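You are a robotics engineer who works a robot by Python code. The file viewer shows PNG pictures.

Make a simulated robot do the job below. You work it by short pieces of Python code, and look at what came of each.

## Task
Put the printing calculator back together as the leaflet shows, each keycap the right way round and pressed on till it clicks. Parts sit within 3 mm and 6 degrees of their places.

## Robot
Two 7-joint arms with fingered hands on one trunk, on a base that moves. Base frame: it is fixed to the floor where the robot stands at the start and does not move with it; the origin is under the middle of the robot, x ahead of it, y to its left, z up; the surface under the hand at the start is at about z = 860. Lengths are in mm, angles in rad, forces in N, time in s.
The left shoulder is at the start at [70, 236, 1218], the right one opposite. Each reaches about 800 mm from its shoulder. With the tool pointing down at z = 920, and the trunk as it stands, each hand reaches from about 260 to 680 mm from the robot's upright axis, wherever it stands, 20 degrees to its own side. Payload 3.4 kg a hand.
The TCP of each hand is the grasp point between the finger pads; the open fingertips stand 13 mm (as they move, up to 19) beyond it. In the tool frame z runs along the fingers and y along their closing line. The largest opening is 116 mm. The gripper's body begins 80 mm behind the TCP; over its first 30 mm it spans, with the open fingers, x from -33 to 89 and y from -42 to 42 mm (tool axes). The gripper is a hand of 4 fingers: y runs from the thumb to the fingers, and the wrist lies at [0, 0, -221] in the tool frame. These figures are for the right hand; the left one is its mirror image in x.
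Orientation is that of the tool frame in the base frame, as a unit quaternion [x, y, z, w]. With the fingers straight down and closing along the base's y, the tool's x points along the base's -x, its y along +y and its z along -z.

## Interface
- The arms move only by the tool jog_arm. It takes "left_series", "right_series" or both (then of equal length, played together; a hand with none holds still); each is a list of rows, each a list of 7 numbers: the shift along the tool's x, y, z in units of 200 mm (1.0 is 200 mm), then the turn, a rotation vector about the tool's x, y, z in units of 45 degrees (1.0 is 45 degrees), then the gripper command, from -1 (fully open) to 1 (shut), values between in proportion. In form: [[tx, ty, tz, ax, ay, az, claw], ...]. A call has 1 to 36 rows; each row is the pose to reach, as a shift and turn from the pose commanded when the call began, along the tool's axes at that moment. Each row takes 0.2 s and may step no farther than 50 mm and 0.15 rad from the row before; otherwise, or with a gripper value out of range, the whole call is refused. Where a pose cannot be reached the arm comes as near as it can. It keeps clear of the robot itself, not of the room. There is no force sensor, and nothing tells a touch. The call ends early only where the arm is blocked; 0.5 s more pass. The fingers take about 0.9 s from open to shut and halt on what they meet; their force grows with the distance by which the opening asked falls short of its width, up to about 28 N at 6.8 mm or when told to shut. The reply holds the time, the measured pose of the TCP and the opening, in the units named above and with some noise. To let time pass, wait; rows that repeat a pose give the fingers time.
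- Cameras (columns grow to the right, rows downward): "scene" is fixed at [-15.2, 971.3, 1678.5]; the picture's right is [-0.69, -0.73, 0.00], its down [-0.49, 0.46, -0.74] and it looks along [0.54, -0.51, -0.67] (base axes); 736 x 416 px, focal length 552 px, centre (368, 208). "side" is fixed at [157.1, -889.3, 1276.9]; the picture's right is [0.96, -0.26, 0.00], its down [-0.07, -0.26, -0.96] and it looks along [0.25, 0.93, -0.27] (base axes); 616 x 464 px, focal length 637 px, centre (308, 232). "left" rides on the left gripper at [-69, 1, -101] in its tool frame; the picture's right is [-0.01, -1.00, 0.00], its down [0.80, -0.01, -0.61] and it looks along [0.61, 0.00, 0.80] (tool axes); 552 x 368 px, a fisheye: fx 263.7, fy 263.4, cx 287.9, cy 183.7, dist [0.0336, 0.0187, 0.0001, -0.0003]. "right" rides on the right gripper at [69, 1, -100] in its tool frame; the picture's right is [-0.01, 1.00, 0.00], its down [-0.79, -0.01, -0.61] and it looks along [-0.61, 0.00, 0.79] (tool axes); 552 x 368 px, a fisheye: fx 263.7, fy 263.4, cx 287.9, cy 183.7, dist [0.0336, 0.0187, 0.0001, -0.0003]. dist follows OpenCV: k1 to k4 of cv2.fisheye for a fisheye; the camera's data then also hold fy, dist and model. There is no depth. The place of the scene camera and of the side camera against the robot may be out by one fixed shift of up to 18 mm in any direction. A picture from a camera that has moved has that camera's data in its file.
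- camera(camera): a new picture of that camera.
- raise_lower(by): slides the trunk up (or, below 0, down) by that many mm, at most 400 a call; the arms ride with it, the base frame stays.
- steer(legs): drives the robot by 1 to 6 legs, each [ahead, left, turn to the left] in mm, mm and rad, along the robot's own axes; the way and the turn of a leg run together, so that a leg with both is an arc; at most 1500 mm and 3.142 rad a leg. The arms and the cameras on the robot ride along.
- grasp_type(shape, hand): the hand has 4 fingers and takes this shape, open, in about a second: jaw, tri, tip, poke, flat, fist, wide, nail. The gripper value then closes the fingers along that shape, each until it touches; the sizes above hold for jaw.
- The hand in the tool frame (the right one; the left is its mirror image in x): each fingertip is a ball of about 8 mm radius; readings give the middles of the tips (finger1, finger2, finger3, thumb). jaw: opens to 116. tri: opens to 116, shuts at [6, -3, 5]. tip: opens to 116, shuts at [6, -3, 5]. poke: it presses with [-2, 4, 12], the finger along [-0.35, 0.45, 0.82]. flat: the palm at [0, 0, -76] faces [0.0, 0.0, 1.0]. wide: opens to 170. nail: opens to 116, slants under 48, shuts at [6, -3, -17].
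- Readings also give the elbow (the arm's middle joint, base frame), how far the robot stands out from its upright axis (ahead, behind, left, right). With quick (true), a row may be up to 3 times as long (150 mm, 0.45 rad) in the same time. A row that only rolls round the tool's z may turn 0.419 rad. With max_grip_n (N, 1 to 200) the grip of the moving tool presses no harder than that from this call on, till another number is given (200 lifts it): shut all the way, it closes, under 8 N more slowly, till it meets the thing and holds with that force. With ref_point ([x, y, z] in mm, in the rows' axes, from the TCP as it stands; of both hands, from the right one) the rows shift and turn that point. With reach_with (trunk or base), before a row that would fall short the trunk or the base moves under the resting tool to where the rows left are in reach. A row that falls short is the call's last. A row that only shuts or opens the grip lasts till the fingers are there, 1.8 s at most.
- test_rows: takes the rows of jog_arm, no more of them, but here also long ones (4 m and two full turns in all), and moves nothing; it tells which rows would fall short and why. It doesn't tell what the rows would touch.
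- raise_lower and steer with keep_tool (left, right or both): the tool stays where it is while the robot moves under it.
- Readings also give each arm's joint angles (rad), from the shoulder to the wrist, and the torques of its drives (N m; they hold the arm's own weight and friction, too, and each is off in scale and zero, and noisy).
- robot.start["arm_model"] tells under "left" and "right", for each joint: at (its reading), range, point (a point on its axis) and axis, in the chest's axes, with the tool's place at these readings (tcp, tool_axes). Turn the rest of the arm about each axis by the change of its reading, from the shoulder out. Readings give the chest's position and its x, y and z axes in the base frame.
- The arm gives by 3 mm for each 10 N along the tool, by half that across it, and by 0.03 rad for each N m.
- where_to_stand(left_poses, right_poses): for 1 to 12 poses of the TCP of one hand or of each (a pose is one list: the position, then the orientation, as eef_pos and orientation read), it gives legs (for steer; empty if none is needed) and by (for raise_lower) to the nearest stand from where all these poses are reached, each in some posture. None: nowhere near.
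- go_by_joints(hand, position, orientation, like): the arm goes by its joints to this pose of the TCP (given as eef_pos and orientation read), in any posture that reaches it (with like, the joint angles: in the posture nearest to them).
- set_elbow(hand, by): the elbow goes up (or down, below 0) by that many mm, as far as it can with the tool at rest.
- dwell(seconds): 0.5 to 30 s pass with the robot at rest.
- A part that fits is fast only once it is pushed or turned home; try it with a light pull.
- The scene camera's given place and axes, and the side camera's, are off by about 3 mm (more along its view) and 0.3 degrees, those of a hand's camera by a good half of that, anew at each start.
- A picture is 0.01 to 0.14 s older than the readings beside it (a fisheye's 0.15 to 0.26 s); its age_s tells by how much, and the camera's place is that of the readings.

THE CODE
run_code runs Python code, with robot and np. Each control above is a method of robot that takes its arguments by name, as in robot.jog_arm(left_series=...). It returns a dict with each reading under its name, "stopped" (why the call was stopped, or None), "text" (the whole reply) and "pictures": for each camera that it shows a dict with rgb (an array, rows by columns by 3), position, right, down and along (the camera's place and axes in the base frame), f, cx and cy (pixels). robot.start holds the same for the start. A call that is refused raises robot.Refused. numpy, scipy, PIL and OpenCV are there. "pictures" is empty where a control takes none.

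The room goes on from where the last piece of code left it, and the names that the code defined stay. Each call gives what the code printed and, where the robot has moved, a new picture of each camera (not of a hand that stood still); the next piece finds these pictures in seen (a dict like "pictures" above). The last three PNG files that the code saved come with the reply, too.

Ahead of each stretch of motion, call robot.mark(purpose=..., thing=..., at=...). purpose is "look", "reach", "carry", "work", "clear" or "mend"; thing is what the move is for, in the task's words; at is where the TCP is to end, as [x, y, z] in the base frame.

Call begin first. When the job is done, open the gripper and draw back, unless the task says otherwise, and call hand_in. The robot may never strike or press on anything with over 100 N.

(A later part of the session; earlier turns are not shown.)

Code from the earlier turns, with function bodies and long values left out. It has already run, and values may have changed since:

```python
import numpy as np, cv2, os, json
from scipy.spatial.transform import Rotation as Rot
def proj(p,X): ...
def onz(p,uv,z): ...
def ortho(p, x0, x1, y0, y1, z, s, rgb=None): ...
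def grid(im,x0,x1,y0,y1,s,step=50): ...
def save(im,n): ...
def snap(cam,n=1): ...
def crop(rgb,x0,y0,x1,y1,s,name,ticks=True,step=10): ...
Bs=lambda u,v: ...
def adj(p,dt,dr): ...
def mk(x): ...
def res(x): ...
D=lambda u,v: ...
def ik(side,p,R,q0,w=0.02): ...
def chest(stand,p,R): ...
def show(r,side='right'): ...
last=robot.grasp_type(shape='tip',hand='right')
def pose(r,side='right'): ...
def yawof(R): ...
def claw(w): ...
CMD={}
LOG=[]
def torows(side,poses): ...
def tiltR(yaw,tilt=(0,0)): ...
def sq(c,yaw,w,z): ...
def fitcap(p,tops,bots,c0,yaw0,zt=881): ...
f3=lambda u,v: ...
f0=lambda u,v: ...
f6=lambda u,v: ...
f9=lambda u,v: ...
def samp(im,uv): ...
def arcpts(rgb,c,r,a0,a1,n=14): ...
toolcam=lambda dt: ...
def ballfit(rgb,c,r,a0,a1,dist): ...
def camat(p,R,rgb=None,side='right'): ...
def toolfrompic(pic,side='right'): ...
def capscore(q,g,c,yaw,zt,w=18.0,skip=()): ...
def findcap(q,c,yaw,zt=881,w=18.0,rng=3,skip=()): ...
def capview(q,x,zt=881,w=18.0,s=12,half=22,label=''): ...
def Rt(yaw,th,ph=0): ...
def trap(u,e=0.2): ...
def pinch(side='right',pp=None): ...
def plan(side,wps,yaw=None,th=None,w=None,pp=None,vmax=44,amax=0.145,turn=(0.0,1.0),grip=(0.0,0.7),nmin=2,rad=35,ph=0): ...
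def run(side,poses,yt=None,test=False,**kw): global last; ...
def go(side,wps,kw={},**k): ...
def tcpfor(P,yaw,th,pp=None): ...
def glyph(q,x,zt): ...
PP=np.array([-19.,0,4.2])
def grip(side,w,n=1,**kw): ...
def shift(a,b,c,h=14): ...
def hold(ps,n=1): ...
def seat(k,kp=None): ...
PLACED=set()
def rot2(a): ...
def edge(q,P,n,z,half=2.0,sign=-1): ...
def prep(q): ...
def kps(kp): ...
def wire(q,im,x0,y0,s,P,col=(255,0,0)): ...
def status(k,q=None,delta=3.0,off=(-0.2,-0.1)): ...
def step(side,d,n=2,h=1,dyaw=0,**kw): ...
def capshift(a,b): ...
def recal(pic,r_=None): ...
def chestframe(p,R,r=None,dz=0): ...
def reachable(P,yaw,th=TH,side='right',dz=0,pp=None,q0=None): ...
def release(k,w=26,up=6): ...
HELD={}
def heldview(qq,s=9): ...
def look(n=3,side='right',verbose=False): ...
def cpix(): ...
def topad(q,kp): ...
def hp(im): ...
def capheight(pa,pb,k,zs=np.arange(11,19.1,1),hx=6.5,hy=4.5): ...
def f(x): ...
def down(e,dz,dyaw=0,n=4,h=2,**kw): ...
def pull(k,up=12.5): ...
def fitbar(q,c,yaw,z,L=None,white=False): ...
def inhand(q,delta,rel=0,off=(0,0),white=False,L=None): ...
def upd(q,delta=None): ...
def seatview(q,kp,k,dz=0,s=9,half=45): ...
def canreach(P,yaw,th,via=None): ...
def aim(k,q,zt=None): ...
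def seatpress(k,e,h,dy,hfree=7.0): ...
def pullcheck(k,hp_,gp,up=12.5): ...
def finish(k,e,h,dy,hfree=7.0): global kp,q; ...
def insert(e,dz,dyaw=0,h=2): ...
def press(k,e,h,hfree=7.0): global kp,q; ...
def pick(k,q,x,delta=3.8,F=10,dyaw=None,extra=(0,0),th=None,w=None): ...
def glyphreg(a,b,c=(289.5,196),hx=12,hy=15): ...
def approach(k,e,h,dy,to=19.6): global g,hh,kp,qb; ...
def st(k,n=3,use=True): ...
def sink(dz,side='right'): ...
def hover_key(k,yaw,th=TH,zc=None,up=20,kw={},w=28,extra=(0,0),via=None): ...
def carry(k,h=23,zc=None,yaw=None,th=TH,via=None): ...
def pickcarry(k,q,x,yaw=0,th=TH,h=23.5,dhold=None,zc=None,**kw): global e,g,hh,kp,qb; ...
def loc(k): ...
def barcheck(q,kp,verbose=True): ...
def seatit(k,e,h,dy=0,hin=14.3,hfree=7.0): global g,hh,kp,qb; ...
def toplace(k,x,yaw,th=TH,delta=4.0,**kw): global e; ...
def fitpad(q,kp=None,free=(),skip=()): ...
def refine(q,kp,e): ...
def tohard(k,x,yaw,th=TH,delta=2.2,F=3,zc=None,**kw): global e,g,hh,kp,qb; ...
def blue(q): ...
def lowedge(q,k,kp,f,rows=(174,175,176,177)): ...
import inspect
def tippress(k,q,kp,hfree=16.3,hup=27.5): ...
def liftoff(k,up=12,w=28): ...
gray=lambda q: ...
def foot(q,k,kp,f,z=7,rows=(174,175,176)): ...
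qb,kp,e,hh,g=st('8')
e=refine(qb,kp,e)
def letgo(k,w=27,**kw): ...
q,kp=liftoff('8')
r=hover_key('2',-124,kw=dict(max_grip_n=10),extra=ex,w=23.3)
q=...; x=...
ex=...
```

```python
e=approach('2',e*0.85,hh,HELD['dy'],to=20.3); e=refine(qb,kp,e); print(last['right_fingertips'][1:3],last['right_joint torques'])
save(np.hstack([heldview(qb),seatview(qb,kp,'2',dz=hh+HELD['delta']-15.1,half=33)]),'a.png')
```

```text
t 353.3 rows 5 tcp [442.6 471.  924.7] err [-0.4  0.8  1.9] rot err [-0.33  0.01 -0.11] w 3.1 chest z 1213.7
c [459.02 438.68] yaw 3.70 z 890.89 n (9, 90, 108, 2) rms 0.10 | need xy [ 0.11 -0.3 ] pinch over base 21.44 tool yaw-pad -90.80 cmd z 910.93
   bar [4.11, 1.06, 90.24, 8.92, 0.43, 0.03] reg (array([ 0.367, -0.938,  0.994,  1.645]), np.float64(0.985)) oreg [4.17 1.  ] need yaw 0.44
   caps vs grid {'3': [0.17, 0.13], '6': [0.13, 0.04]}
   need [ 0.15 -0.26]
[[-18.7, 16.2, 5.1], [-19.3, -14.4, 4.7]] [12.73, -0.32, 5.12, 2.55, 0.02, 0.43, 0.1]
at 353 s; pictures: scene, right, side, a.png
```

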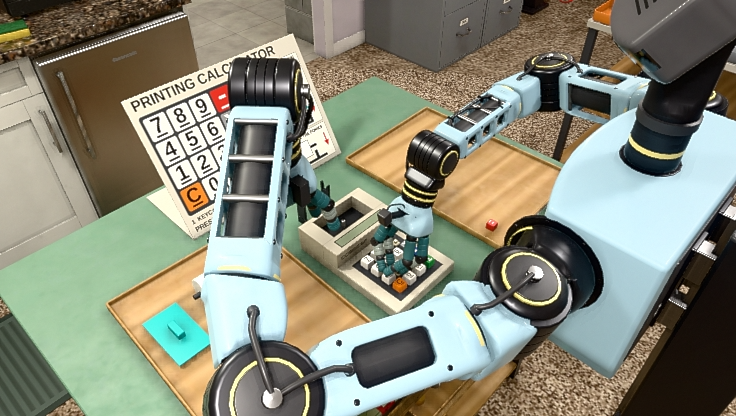

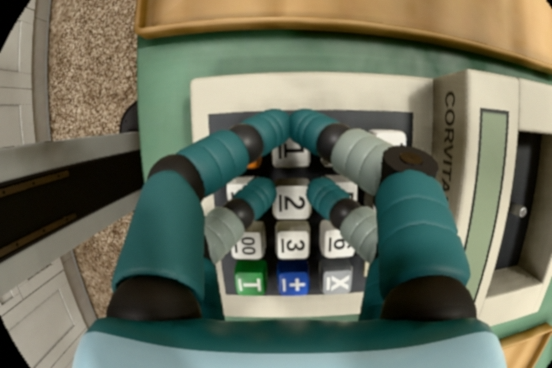

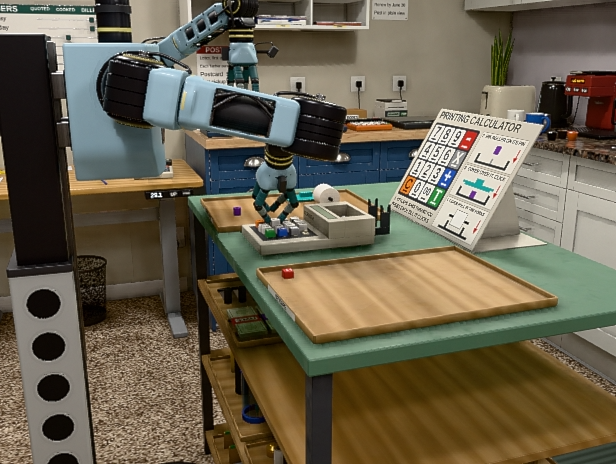

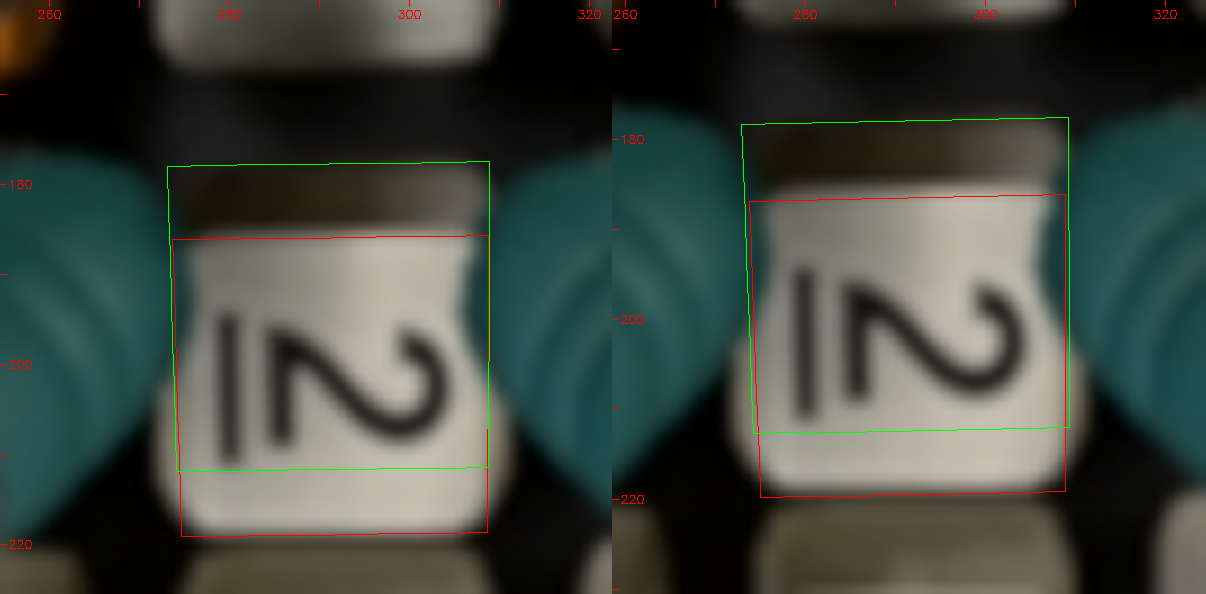

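```python
r=step('right',[0.1,-0.2,-1.3],n=2,h=1); print(r['right_fingertips'][1:3],r['right_joint torques'])
qb,kp,e,hh,g=st('2'); e=refine(qb,kp,e)
save(np.hstack([heldview(qb),seatview(qb,kp,'2',dz=hh+HELD['delta']-15.1,half=33)]),'b.png')
if np.abs(e).max()<0.42: q,kp=letgo('2')
```

```text
t 354.0 rows 3 tcp [442.  469.1 923.8] err [-1.1 -0.9  2.3] rot err [-0.33  0.01 -0.11] w 3.1 chest z 1213.7
[[-18.7, 16.2, 5.1], [-19.3, -14.4, 4.7]] [11.09, 1.1, 3.8, 1.87, 0.13, -0.04, 0.04]
c [458.74 437.77] yaw 3.67 z 890.85 n (9, 92, 110, 2) rms 0.09 | need xy [-0.06 -0.04] pinch over base 20.87 tool yaw-pad -90.77 cmd z 909.63
   bar [4.07, 1.2, 90.6, 9.03, 0.48, 0.03] reg (array([ 0.723, -0.885,  0.995,  1.395]), np.float64(0.987)) oreg [4.2  1.19] need yaw 0.12
   caps vs grid {'3': [0.18, 0.11], '6': [0.1, 0.06]}
   need [-0.03 -0.01]
t 355.7 rows 2 tcp [442.7 468.4 923.3] err [-0.4 -1.6  1.8] rot err [-0.33 -0.02  0.05] w 24.6 chest z 1213.7
[[-18.7, 17.6, 3.0], [-19.2, -16.8, 2.2]] [11.21, 0.33, 3.09, 2.87, 0.53, -0.13, 0.18]
c [458.84 437.85] yaw 3.75 z 891.09 n (12, 98, 116, 4) rms 0.10 h 20.498056344703173
[ 0.033 -4.947  0.958  2.465] 0.986 dist 136.74321503131526
at 356 s; pictures: scene, right, side, b.png, a.png
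```

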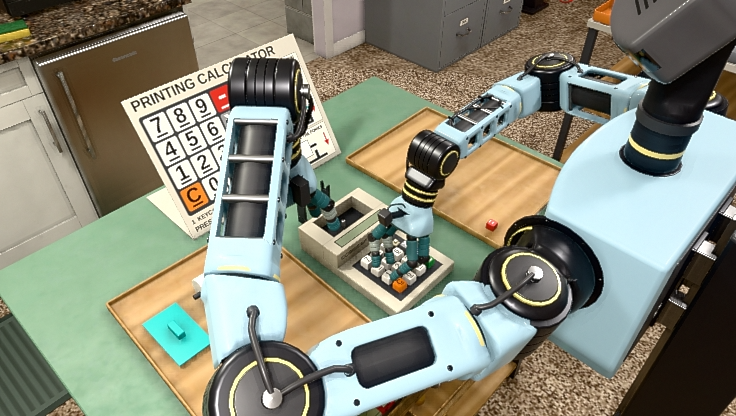

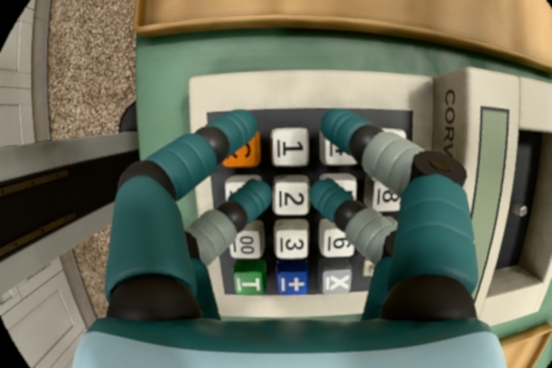

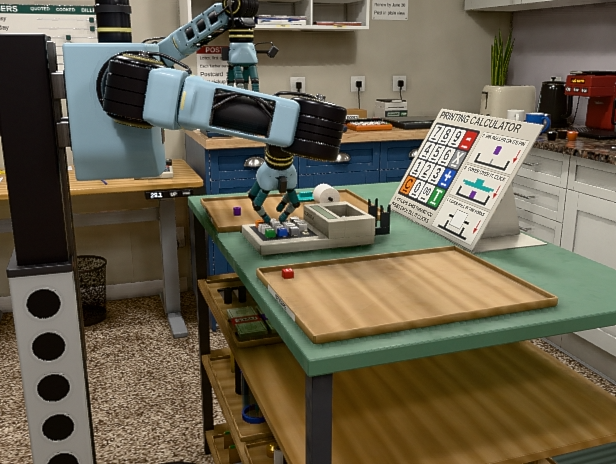

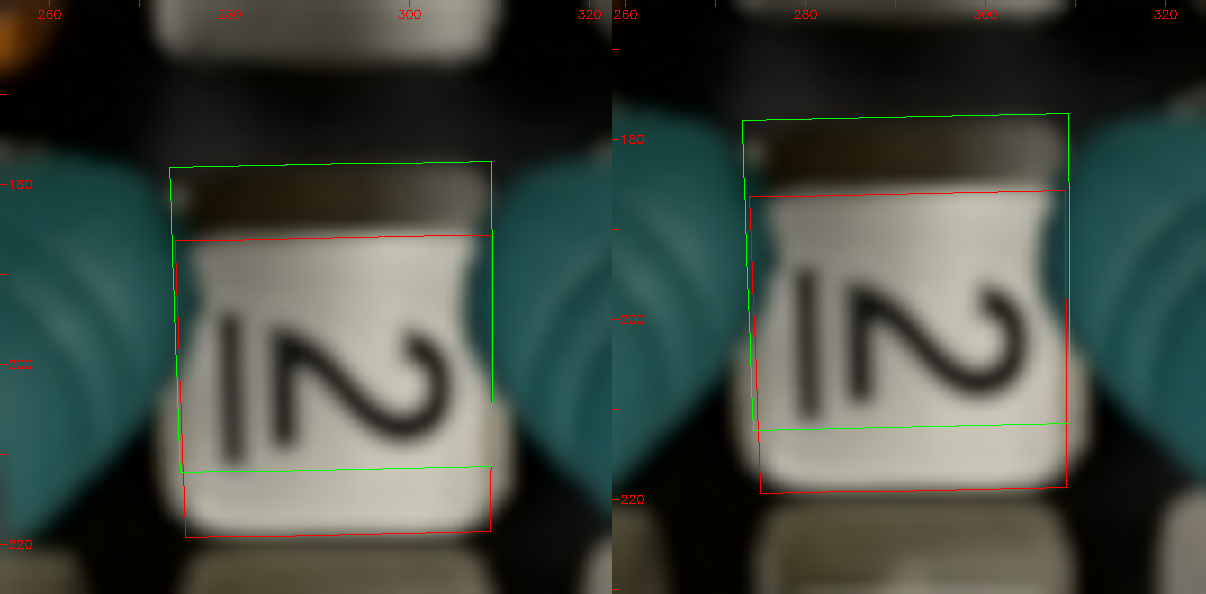

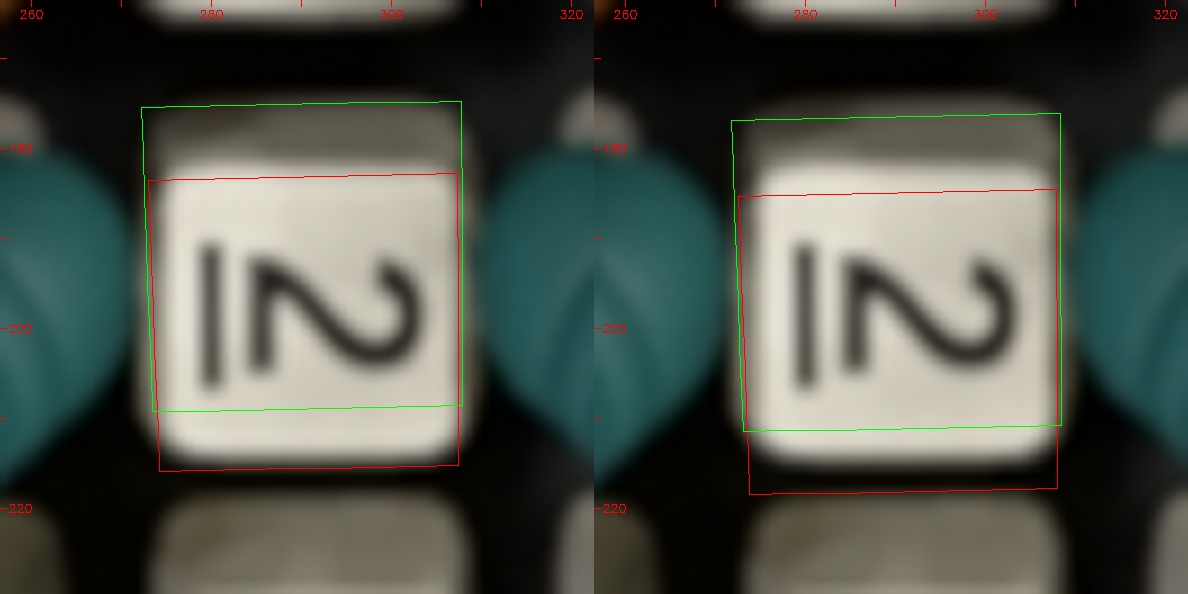

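```python
q,kp=tippress('2',q,kp,hfree=16.5,hup=27)
q,kp=liftoff('2'); q2_,kp2_=q,kp
save(np.hstack([seatview(q,kp,'2',dz=0,half=33),seatview(q,kp,'3',dz=0,half=33)]),'a.png')
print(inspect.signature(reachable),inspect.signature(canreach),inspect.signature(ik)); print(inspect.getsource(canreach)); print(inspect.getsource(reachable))
```

```text
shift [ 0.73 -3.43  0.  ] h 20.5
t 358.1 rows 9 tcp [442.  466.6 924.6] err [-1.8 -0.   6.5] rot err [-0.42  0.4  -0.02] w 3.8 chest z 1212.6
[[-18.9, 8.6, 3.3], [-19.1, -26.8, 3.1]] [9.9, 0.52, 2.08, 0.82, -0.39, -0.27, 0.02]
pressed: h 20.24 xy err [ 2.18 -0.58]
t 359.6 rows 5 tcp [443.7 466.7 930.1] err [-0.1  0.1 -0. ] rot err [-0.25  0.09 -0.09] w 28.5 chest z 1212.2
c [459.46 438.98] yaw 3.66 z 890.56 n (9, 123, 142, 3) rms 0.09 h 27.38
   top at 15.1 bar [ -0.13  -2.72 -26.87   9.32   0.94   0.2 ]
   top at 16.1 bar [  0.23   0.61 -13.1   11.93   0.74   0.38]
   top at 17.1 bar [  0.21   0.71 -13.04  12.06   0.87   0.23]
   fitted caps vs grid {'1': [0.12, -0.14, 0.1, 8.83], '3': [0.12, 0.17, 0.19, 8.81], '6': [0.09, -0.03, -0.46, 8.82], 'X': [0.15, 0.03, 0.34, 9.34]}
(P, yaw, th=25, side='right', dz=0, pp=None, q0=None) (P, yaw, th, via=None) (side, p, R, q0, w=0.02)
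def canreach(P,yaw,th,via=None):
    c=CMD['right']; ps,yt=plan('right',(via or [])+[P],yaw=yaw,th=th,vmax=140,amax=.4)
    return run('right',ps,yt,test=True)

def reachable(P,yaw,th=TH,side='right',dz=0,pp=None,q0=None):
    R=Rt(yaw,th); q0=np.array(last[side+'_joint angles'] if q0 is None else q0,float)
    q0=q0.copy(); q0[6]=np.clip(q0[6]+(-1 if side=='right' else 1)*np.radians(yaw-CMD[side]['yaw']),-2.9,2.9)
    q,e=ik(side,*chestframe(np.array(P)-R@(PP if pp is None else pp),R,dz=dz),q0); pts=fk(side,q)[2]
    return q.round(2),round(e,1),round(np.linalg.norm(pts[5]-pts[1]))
at 360 s; pictures: scene, right, side, a.png
```

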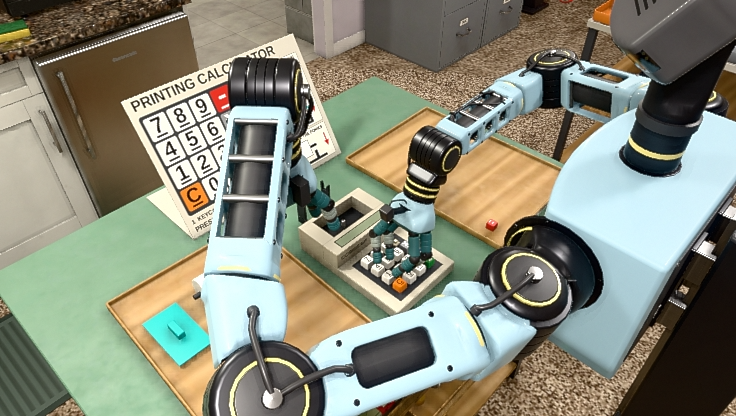

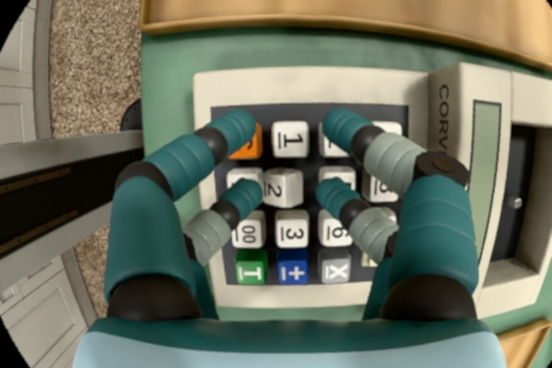

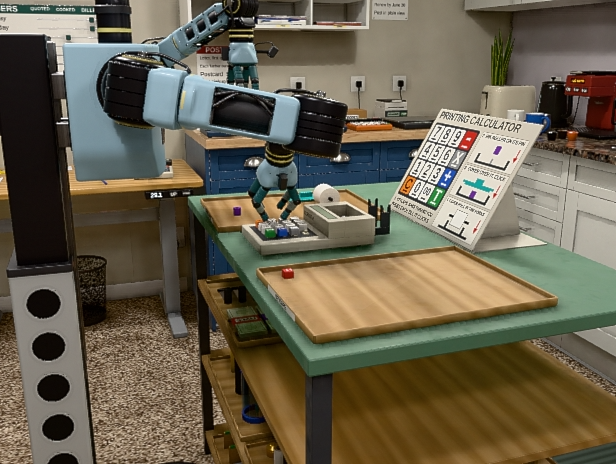

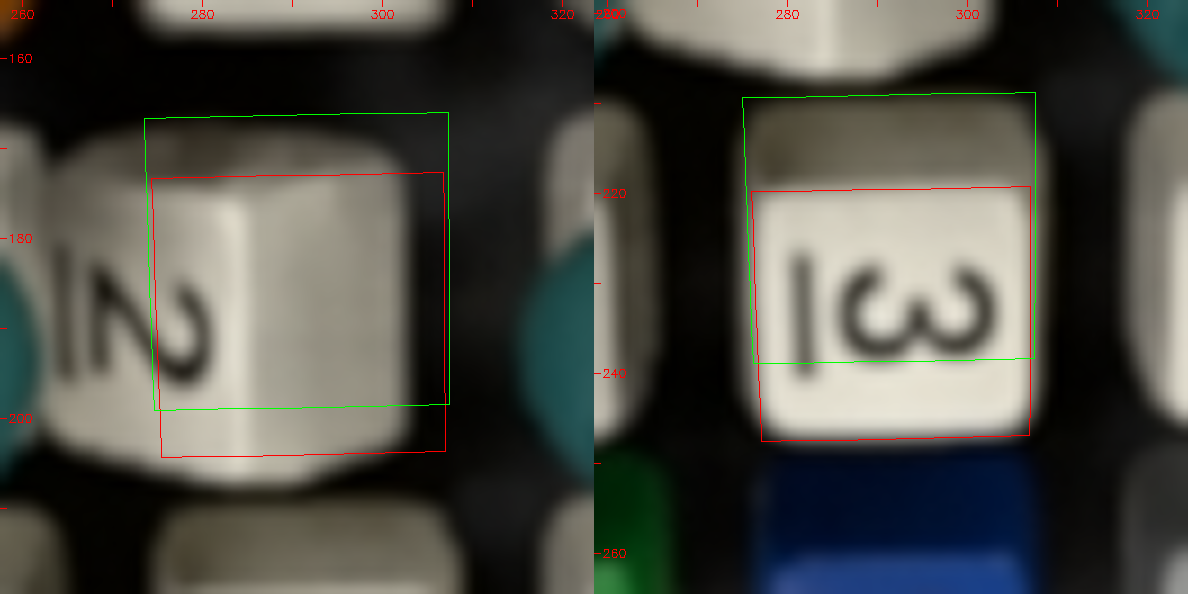

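```python
print(last['right_fingertips'])
def capmodel(k,kp,u0,v0,z0,phi,psi=0):
    # bottom centre at (u0,v0,z0) in pad axes from the seat; tilted by phi toward -x
    Rm=Rot.from_euler('z',kp['yaw']+psi,degrees=True).as_matrix()@Rot.from_euler('y',-phi,degrees=True).as_matrix()
    o=np.r_[seat(k,kp)+rot2(kp['yaw'])@[u0,v0],kp['z']+z0]
    s4=np.array([[1,1],[1,-1],[-1,-1],[-1,1]])
    return np.c_[s4*10,np.zeros(4)]@Rm.T+o, np.c_[s4*8.85,np.full(4,15)]@Rm.T+o, np.array([[-6.1,4.45,15],[-6.1,-4.45,15]])@Rm.T+o
def tiltview(q,kp,k,*a,s=11,half=42):
    u=proj(q,[*seat(k,kp),kp['z']+14])[0].round().astype(int); x0,y0=u[0]-half,u[1]-half
    im=crop(np.clip(q['rgb']*1.2,0,255),x0,y0,x0+2*half,y0+2*half,s,None); B,T,bar=capmodel(k,kp,*a)
    wire(q,im,x0,y0,s,T); wire(q,im,x0,y0,s,B,(0,255,0)); wire(q,im,x0,y0,s,bar,(0,255,255))
    for i in range(4): wire(q,im,x0,y0,s,np.array([B[i],T[i]]),(255,255,0))
    return im
save(tiltview(q,kp,'2',-0.75,0,7.7,42),'a.png')
pm=q['tcp']+q['R']@PP
for t in last['right_fingertips'][1:3]:
    P=q['tcp']+q['R']@np.array(t); print('ball',((P[:2]-seat('2',kp))@rot2(kp['yaw'])).round(1),round(P[2]-kp['z'],1))
sd=snap('side',8); sc=snap('scene',8)
save(np.vstack([crop(sd['rgb'],245,205,325,245,11,None),crop(sc['rgb'],360,245,440,295,11,None)]),'b.png')
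```

```text
[[18.5, 22.2, 4.9], [-18.5, 21.6, 5.1], [-18.4, -22.1, 4.5], [18.6, -21.8, 3.8]]
ball [20.8  0.3] 26.8
ball [-22.9   0.8] 27.4
at 360 s; pictures: a.png, b.png
```

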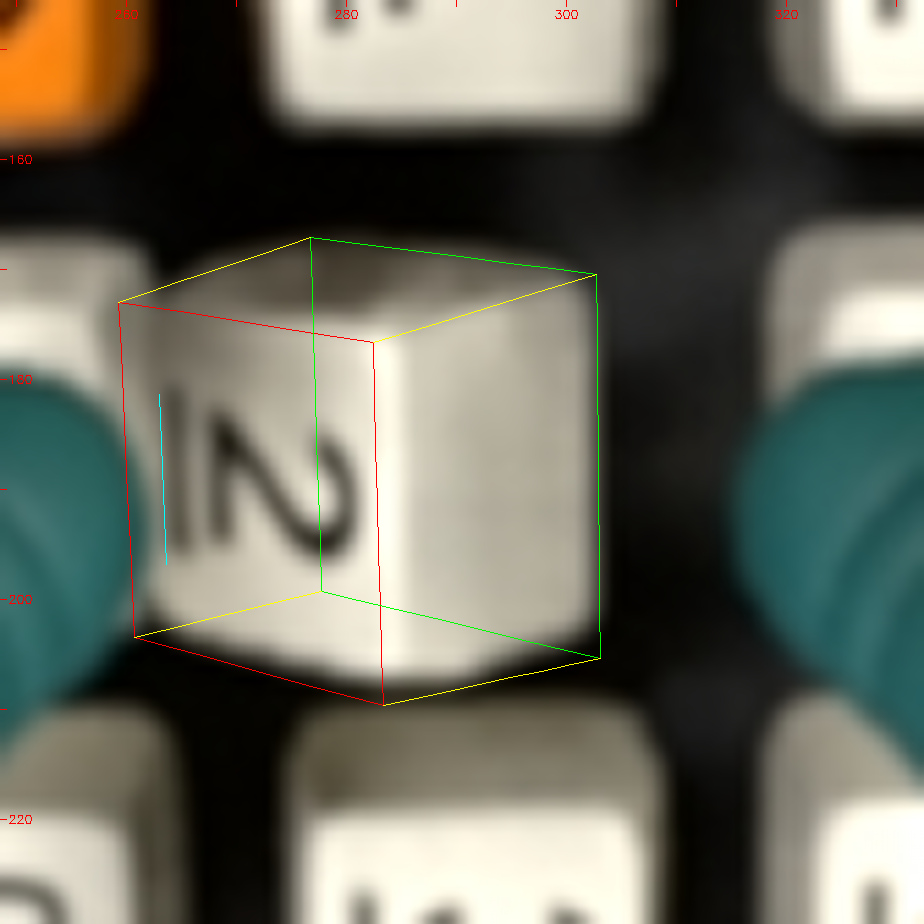

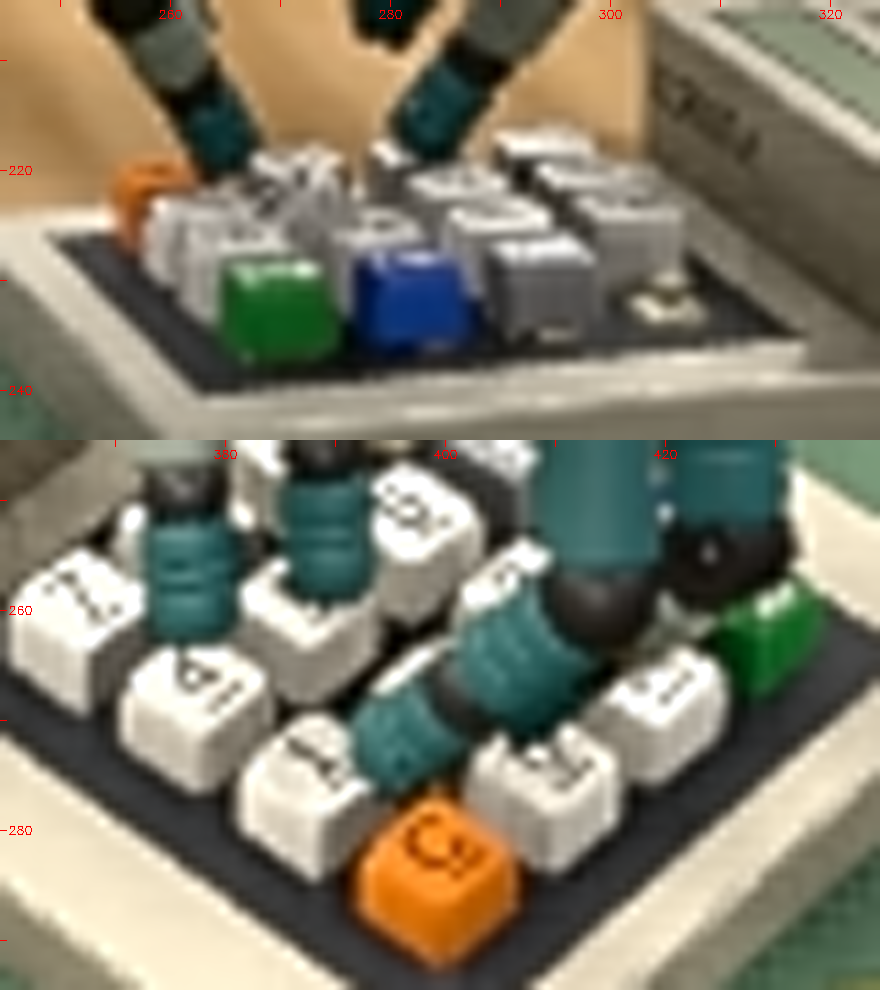

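```python
d=np.r_[rot2(kp['yaw'])@[16.4,-0.5],0.5]
robot.mark(purpose='mend',thing='keycap 2',at=[round(float(v),1) for v in CMD['right']['p']+d])
c=CMD['right']; ps=[(c['p']+d*np.array([f,f,1]),c['R'],c['c']) for f in(.3,.55,.7,.82,.92,1,1,1)]
r=run('right',ps); print(r['right_fingertips'][1:3])
q=look(3); kp=fitpad(q); print(kps(kp))
for t in last['right_fingertips'][1:3]:
    P=q['tcp']+q['R']@np.array(t); print('ball',((P[:2]-seat('2',kp))@rot2(kp['yaw'])).round(1),round(P[2]-kp['z'],1))
save(tiltview(q,kp,'2',0,0,1,0),'a.png')
```

```text
t 361.4 rows 8 tcp [459.  467.  931.2] err [-1.2 -0.2  0.6] rot err [-0.25 -0.07 -0.13] w 28.6 chest z 1212.2
[[-18.4, 21.8, 5.1], [-18.4, -22.1, 4.5]]
c [458.56 438.81] yaw 3.69 z 891.16 n (24, 132, 159, 5) rms 0.14
ball [37.2  0.3] 27.0
ball [-6.7  0.7] 27.6
at 362 s; pictures: scene, right, side, a.png
```

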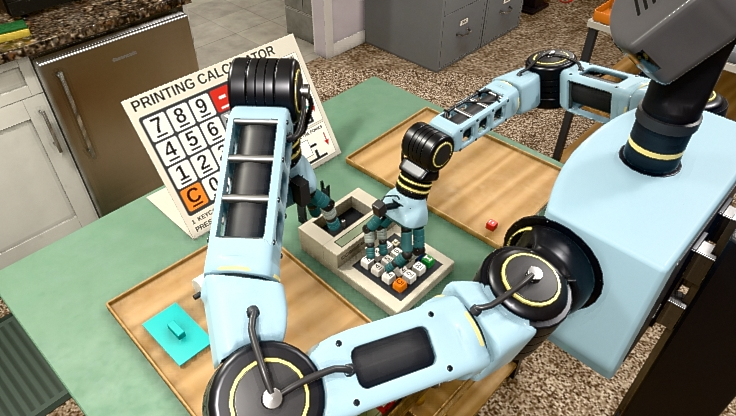

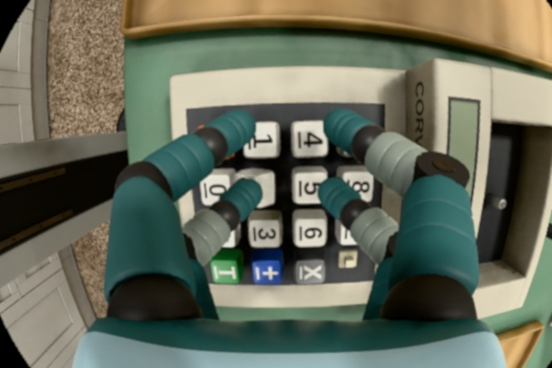

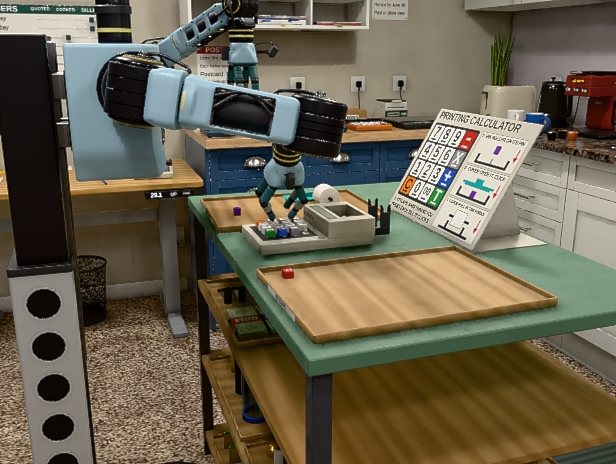

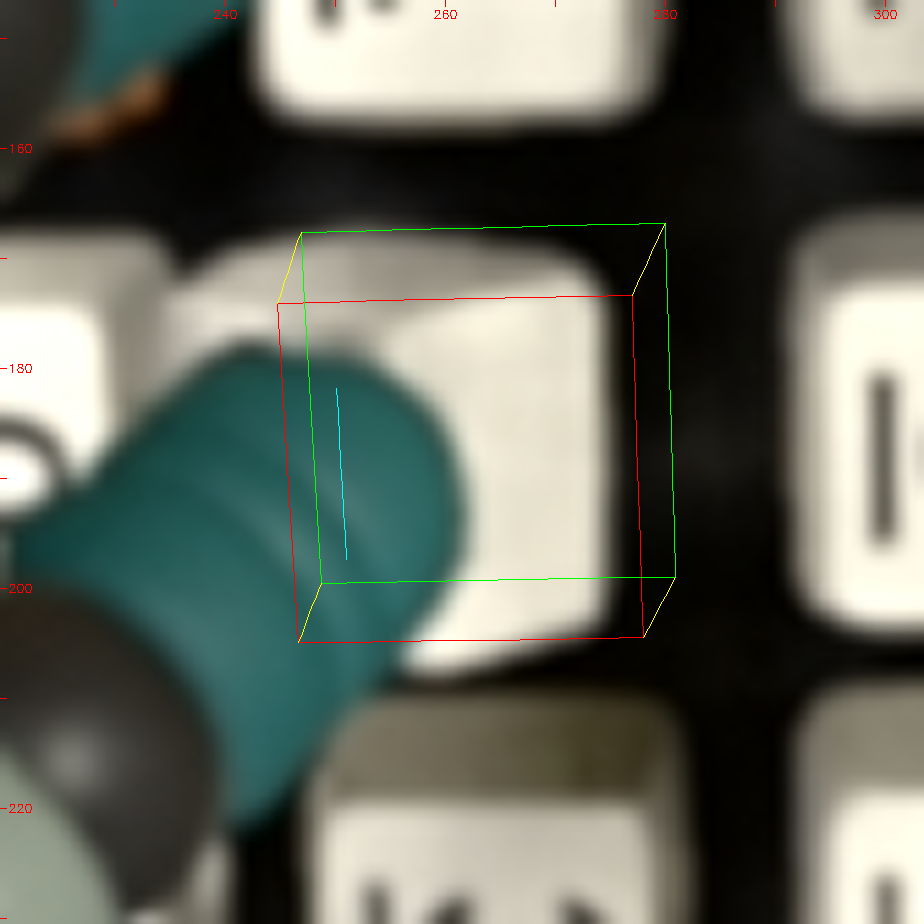

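```python
q3_,kp3_=q,kp
save(np.hstack([tiltview(q2_,kp2_,'2',-0.3,0,5.5,42,s=8),tiltview(q,kp,'2',-0.3,0,5.5,42,s=8)]),'a.png')
for qq,rows,cols in((q2_,(182,196),(296,312)),(q,(180,194),(268,284))):
    print(cols[0],gray(qq)[rows[0]:rows[1],cols[0]:cols[1]].mean(0).round())
save(np.hstack([crop(qq['rgb'],x0,150,x0+84,234,8,None) for qq,x0 in((q2_,245),(q,218))]),'b.png')
```

```text
296 [141. 139. 137. 136. 137. 129.  98.  51.  16.  10.  12.  13.  14.  16.  18.  19.]
268 [186. 185. 184. 184. 185. 173. 127.  67.  24.   8.   8.   9.  10.  12.  14.  14.]
at 362 s; pictures: a.png, b.png
```

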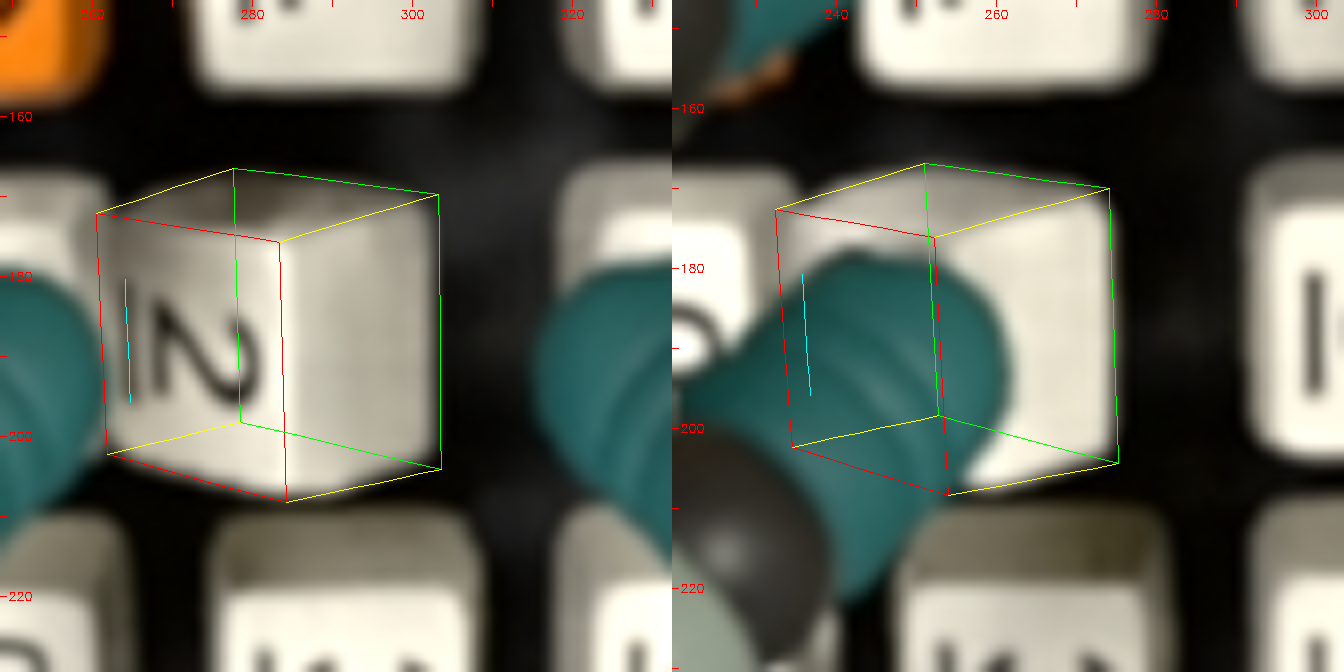

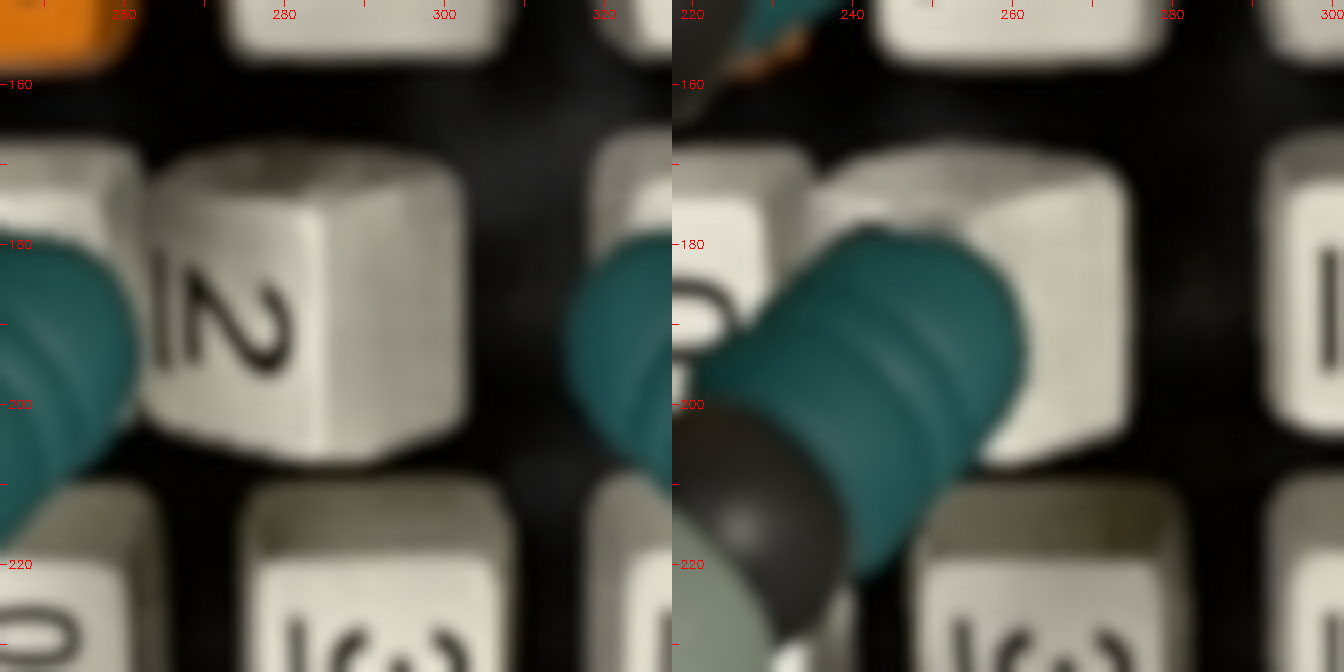

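```python
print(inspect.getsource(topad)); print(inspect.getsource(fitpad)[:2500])
p1,p2=topad(q2_,kp2_),topad(q3_,kp3_); l=loc('2')
for z in (4,6,8,10,12,14):
    print(z,(onz(p1,[302.55,189],z)[0][:2]-l).round(2),(onz(p2,[274.5,187],z)[0][:2]-l).round(2))
```

```text
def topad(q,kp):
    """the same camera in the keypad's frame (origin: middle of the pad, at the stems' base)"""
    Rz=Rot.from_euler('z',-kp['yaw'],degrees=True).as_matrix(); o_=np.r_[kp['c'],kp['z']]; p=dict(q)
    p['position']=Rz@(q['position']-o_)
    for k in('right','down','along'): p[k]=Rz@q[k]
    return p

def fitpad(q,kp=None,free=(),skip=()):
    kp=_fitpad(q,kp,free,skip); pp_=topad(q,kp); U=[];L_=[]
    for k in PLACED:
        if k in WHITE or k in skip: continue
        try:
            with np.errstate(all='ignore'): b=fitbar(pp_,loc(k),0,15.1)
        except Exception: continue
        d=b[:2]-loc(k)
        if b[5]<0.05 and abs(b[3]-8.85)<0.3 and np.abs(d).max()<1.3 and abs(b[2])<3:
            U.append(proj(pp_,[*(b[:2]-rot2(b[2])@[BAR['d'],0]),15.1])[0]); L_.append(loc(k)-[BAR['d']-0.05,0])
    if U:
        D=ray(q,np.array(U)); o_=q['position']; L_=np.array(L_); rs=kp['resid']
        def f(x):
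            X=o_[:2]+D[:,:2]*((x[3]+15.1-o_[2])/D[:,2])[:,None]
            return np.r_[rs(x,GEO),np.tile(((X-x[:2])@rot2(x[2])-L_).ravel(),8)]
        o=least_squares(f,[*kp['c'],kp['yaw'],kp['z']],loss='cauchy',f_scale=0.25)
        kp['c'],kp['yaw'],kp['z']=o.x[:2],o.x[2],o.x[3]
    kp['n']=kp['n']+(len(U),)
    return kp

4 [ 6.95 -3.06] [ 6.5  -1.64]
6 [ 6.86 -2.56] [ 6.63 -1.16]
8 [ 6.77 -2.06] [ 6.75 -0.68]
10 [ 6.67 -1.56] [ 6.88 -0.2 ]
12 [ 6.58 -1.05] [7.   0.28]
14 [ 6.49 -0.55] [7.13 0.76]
at 362 s; pictures: none, as the robot has not moved
```

```python
c=CMD['right']; Rk=rot2(kp['yaw'])
W=[(-11.5,26.8),(-15,24.2),(-15,23.8),(-12.5,23.8),(-10.5,23.8),(-8.5,23.8),(-6.5,23.8),(-4.5,23.8),(-3,23.8),(-3,23.8),(-3,23.8)]
ps=[(c['p']+np.r_[Rk@[u+6.7,-0.9],z-27.6-0.5],c['R'],c['c']) for u,z in W]
robot.mark(purpose='mend',thing='keycap 2',at=[round(float(v),1) for v in ps[-1][0]])
r=run('right',ps); print(r['right_fingertips'][1:3],r['right_joint torques'])
q=look(3); kp=fitpad(q); print(kps(kp))
for t in last['right_fingertips'][1:3]:
    P=q['tcp']+q['R']@np.array(t); print('ball',((P[:2]-seat('2',kp))@rot2(kp['yaw'])).round(1),round(P[2]-kp['z'],1))
save(tiltview(q,kp,'2',0,0,0.5,0),'a.png')
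```

```text
t 363.8 rows 11 tcp [462.3 465.6 926.8] err [-1.6 -0.9  0.5] rot err [-0.25 -0.07 -0.13] w 29.0 chest z 1212.2
[[-18.4, 21.8, 5.1], [-18.4, -22.1, 4.5]] [13.63, -0.09, 5.94, 2.55, -0.01, 0.52, 0.13]
c [459.4  438.56] yaw 3.63 z 890.86 n (19, 139, 159, 4) rms 0.13
ball [40.2 -0.7] 23.3
ball [-3.7 -0.4] 23.8
at 364 s; pictures: scene, right, side, a.png
```

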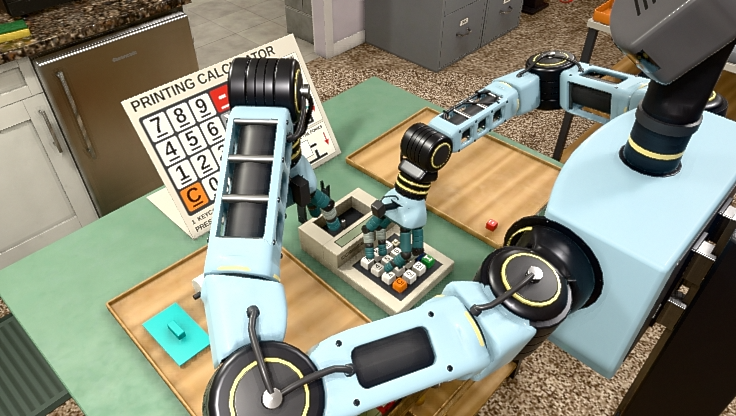

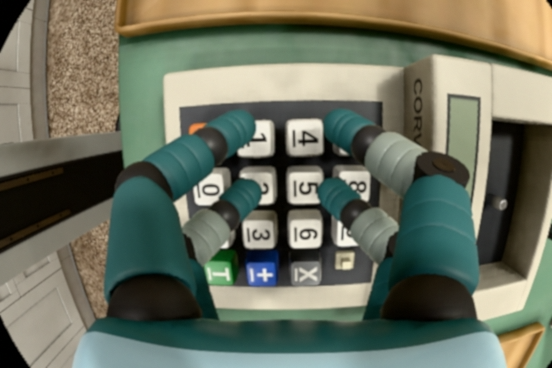

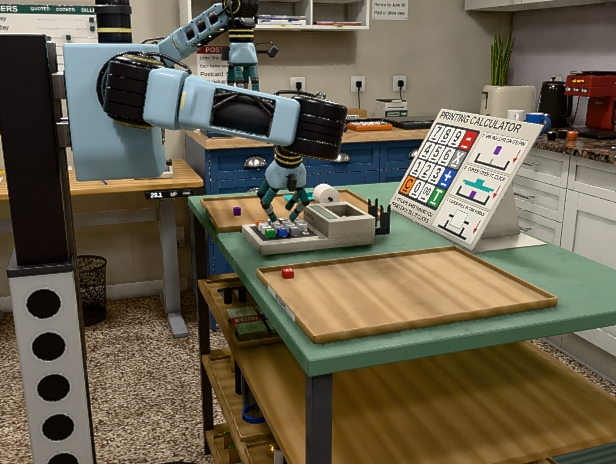

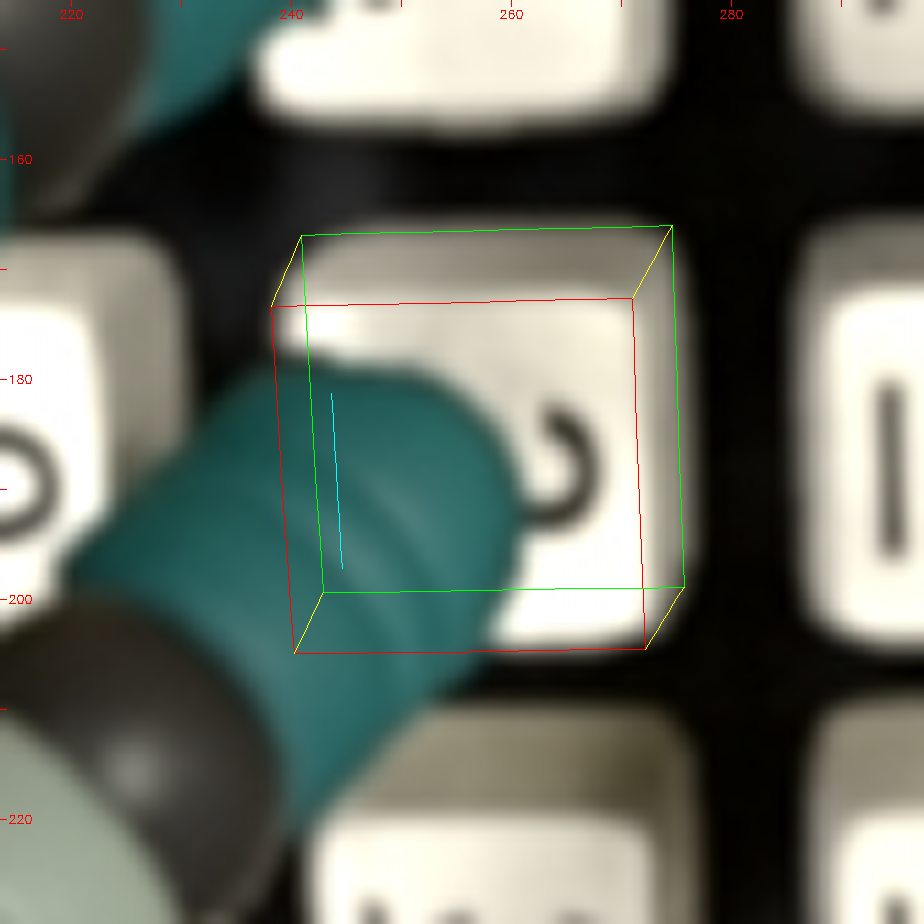

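```python
def tippress(k,q,kp,hfree=16.5,hup=29):
    c=CMD['right']; R=c['R']; pm=q['tcp']+q['R']@PP; h=pm[2]-kp['z']; E=np.r_[seat(k,kp)-pm[:2],0]; p0=pinch(); print('shift',E.round(2),'h %.1f'%h)
    z0=889.8
    robot.mark(purpose='work',thing='keycap '+k,at=[round(float(v),1) for v in np.r_[(p0+E)[:2],z0+hfree]-R@PP])
    P=lambda f,hz,cl:(np.r_[(p0+E*f)[:2],z0+hz]-R@PP,R,cl)
    r=run('right',[P(.1,(p0[2]-z0+hup)/2+1,c['c']),P(.5,hup,c['c']),P(1,hup,c['c']),P(1,hup,1.0)],max_grip_n=10); t=r['right_fingertips']; print(t[1:3])
    if t[1][1]-t[2][1]>17 or abs(t[1][1]+t[2][1])>7: print('TIPS NOT SHUT'); return None,None
    r=run('right',[P(1,24,1.0),P(1,19.5,1.0),P(1,hfree,1.0),P(1,hfree,1.0),P(1,hfree,1.0)]); print(r['right_fingertips'][1:3],r['right_joint torques'])
    q2=look(3); kp2=fitpad(q2); print('pressed: h %.2f'%((q2['tcp']+q2['R']@PP)[2]-kp2['z']),'xy err',(seat(k,kp2)-(q2['tcp']+q2['R']@PP)[:2]).round(2))
    return q2,kp2
qq,kk=tippress('2',q,kp)
if qq is not None:
    q,kp=liftoff('2'); q2_,kp2_=q,kp
    save(np.hstack([seatview(q,kp,'2',dz=0,half=33),seatview(q,kp,'3',dz=0,half=33)]),'a.png')
```

```text
shift [-18.48   0.18   0.  ] h 23.9
t 366.6 rows 4 tcp [444.7 466.  931.1] err [-0.8 -0.7  0.5] rot err [-0.25 -0.07 -0.13] w 0.0 chest z 1212.2
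[[-19.2, 5.3, 5.3], [-18.4, -5.0, 5.3]]
t 367.8 rows 5 tcp [444.6 466.7 925.5] err [-0.9  0.   7.4] rot err [-0.4  -0.42 -0.04] w 0.0 chest z 1213.0
[[-18.8, 6.1, 5.0], [-18.4, -5.0, 5.3]] [7.58, 0.04, 0.1, 1.43, 0.53, -0.58, 0.18]
pressed: h 21.95 xy err [-0.82 -0.5 ]
t 369.1 rows 5 tcp [444.9 465.  930.3] err [-0.6 -1.7  0.2] rot err [-0.25 -0.07 -0.13] w 28.2 chest z 1214.0
c [459.3  437.41] yaw 3.72 z 890.22 n (11, 124, 141, 3) rms 0.08 h 27.24
   top at 15.1 bar [0.15 0.01 0.04 8.93 0.52 0.02]
   top at 16.1 bar [0.2  0.25 0.04 8.88 0.52 0.02]
   top at 17.1 bar [0.25 0.51 0.06 8.83 0.5  0.02]
   fitted caps vs grid {'1': [0.08, -0.08, 0.29, 8.85], '3': [0.2, 0.05, -0.0, 8.85], '6': [0.06, 0.02, -0.12, 8.86]}
at 369 s; pictures: scene, right, side, a.png
```

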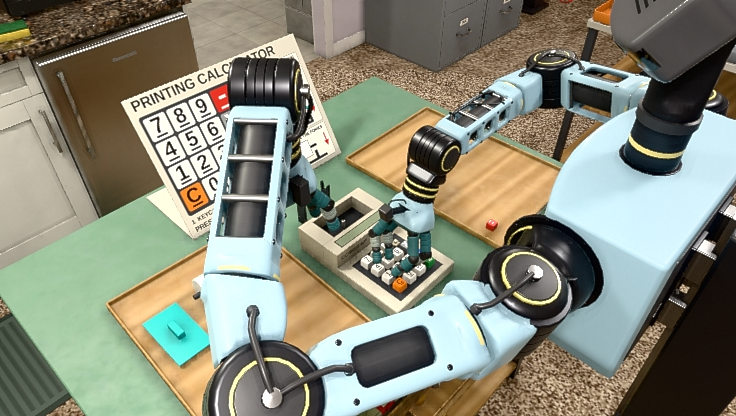

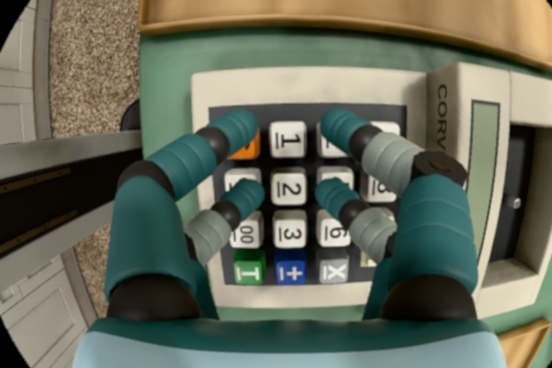

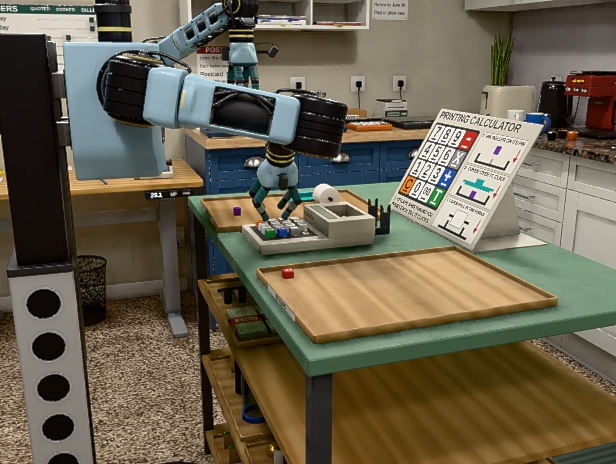

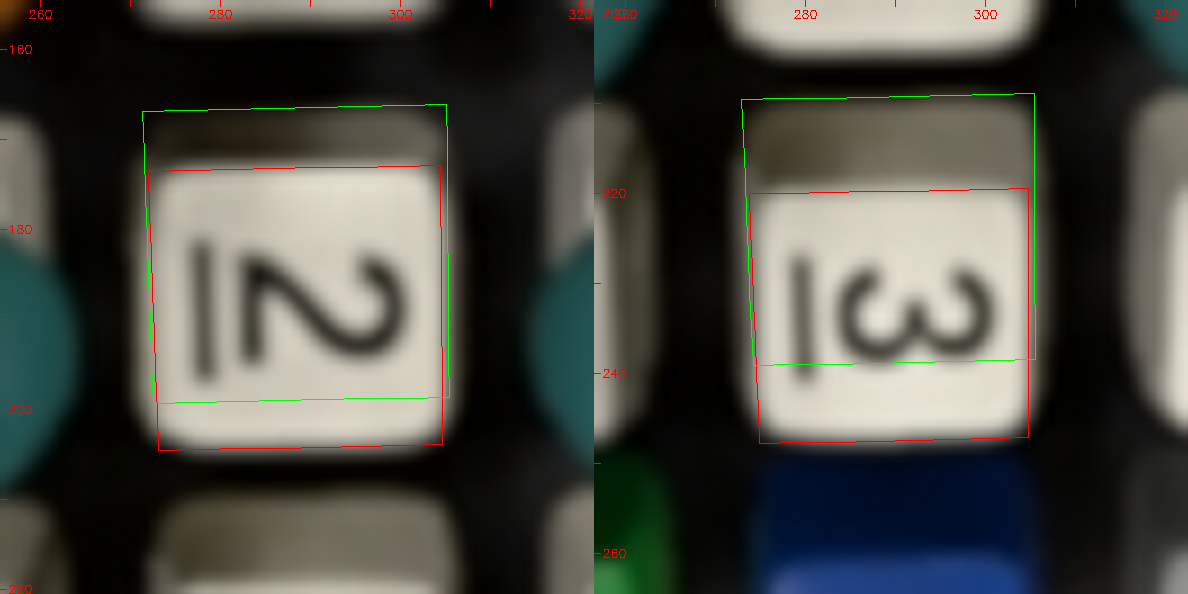

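```python
for L in LOG:
    t=L.get('right_fingertips')
    if L['side']=='right' and abs(t[1][1]-t[2][1])<19:
        p,R=pose(L,'right'); B=[(p+R@np.array(x)) for x in t[1:3]]
        print(round(L['time_s'],1),'cmd pinch z %.1f'%(L['cmd']['p']+L['cmd']['R']@PP)[2],'balls',np.round(B,1).tolist(),t[1:3],L['right_joint torques'][:4])
print(seat('6'),seat('-'))
for dz in (0,30,50,70):
    for th in (25,20,15):
        print(dz,th,reachable([414.5,202.5,878],-175,th,dz=dz),reachable([414.5,202.5,935],-175,th,dz=dz)[1:],reachable([*seat('-'),910],3.7,th,dz=dz))
```

```text
Traceback (most recent call last):
  File "code125", line 3, in <module>
    if L['side']=='right' and abs(t[1][1]-t[2][1])<19:
       ~^^^^^^^^
KeyError: 'side'
at 369 s; pictures: none, as the robot has not moved
```

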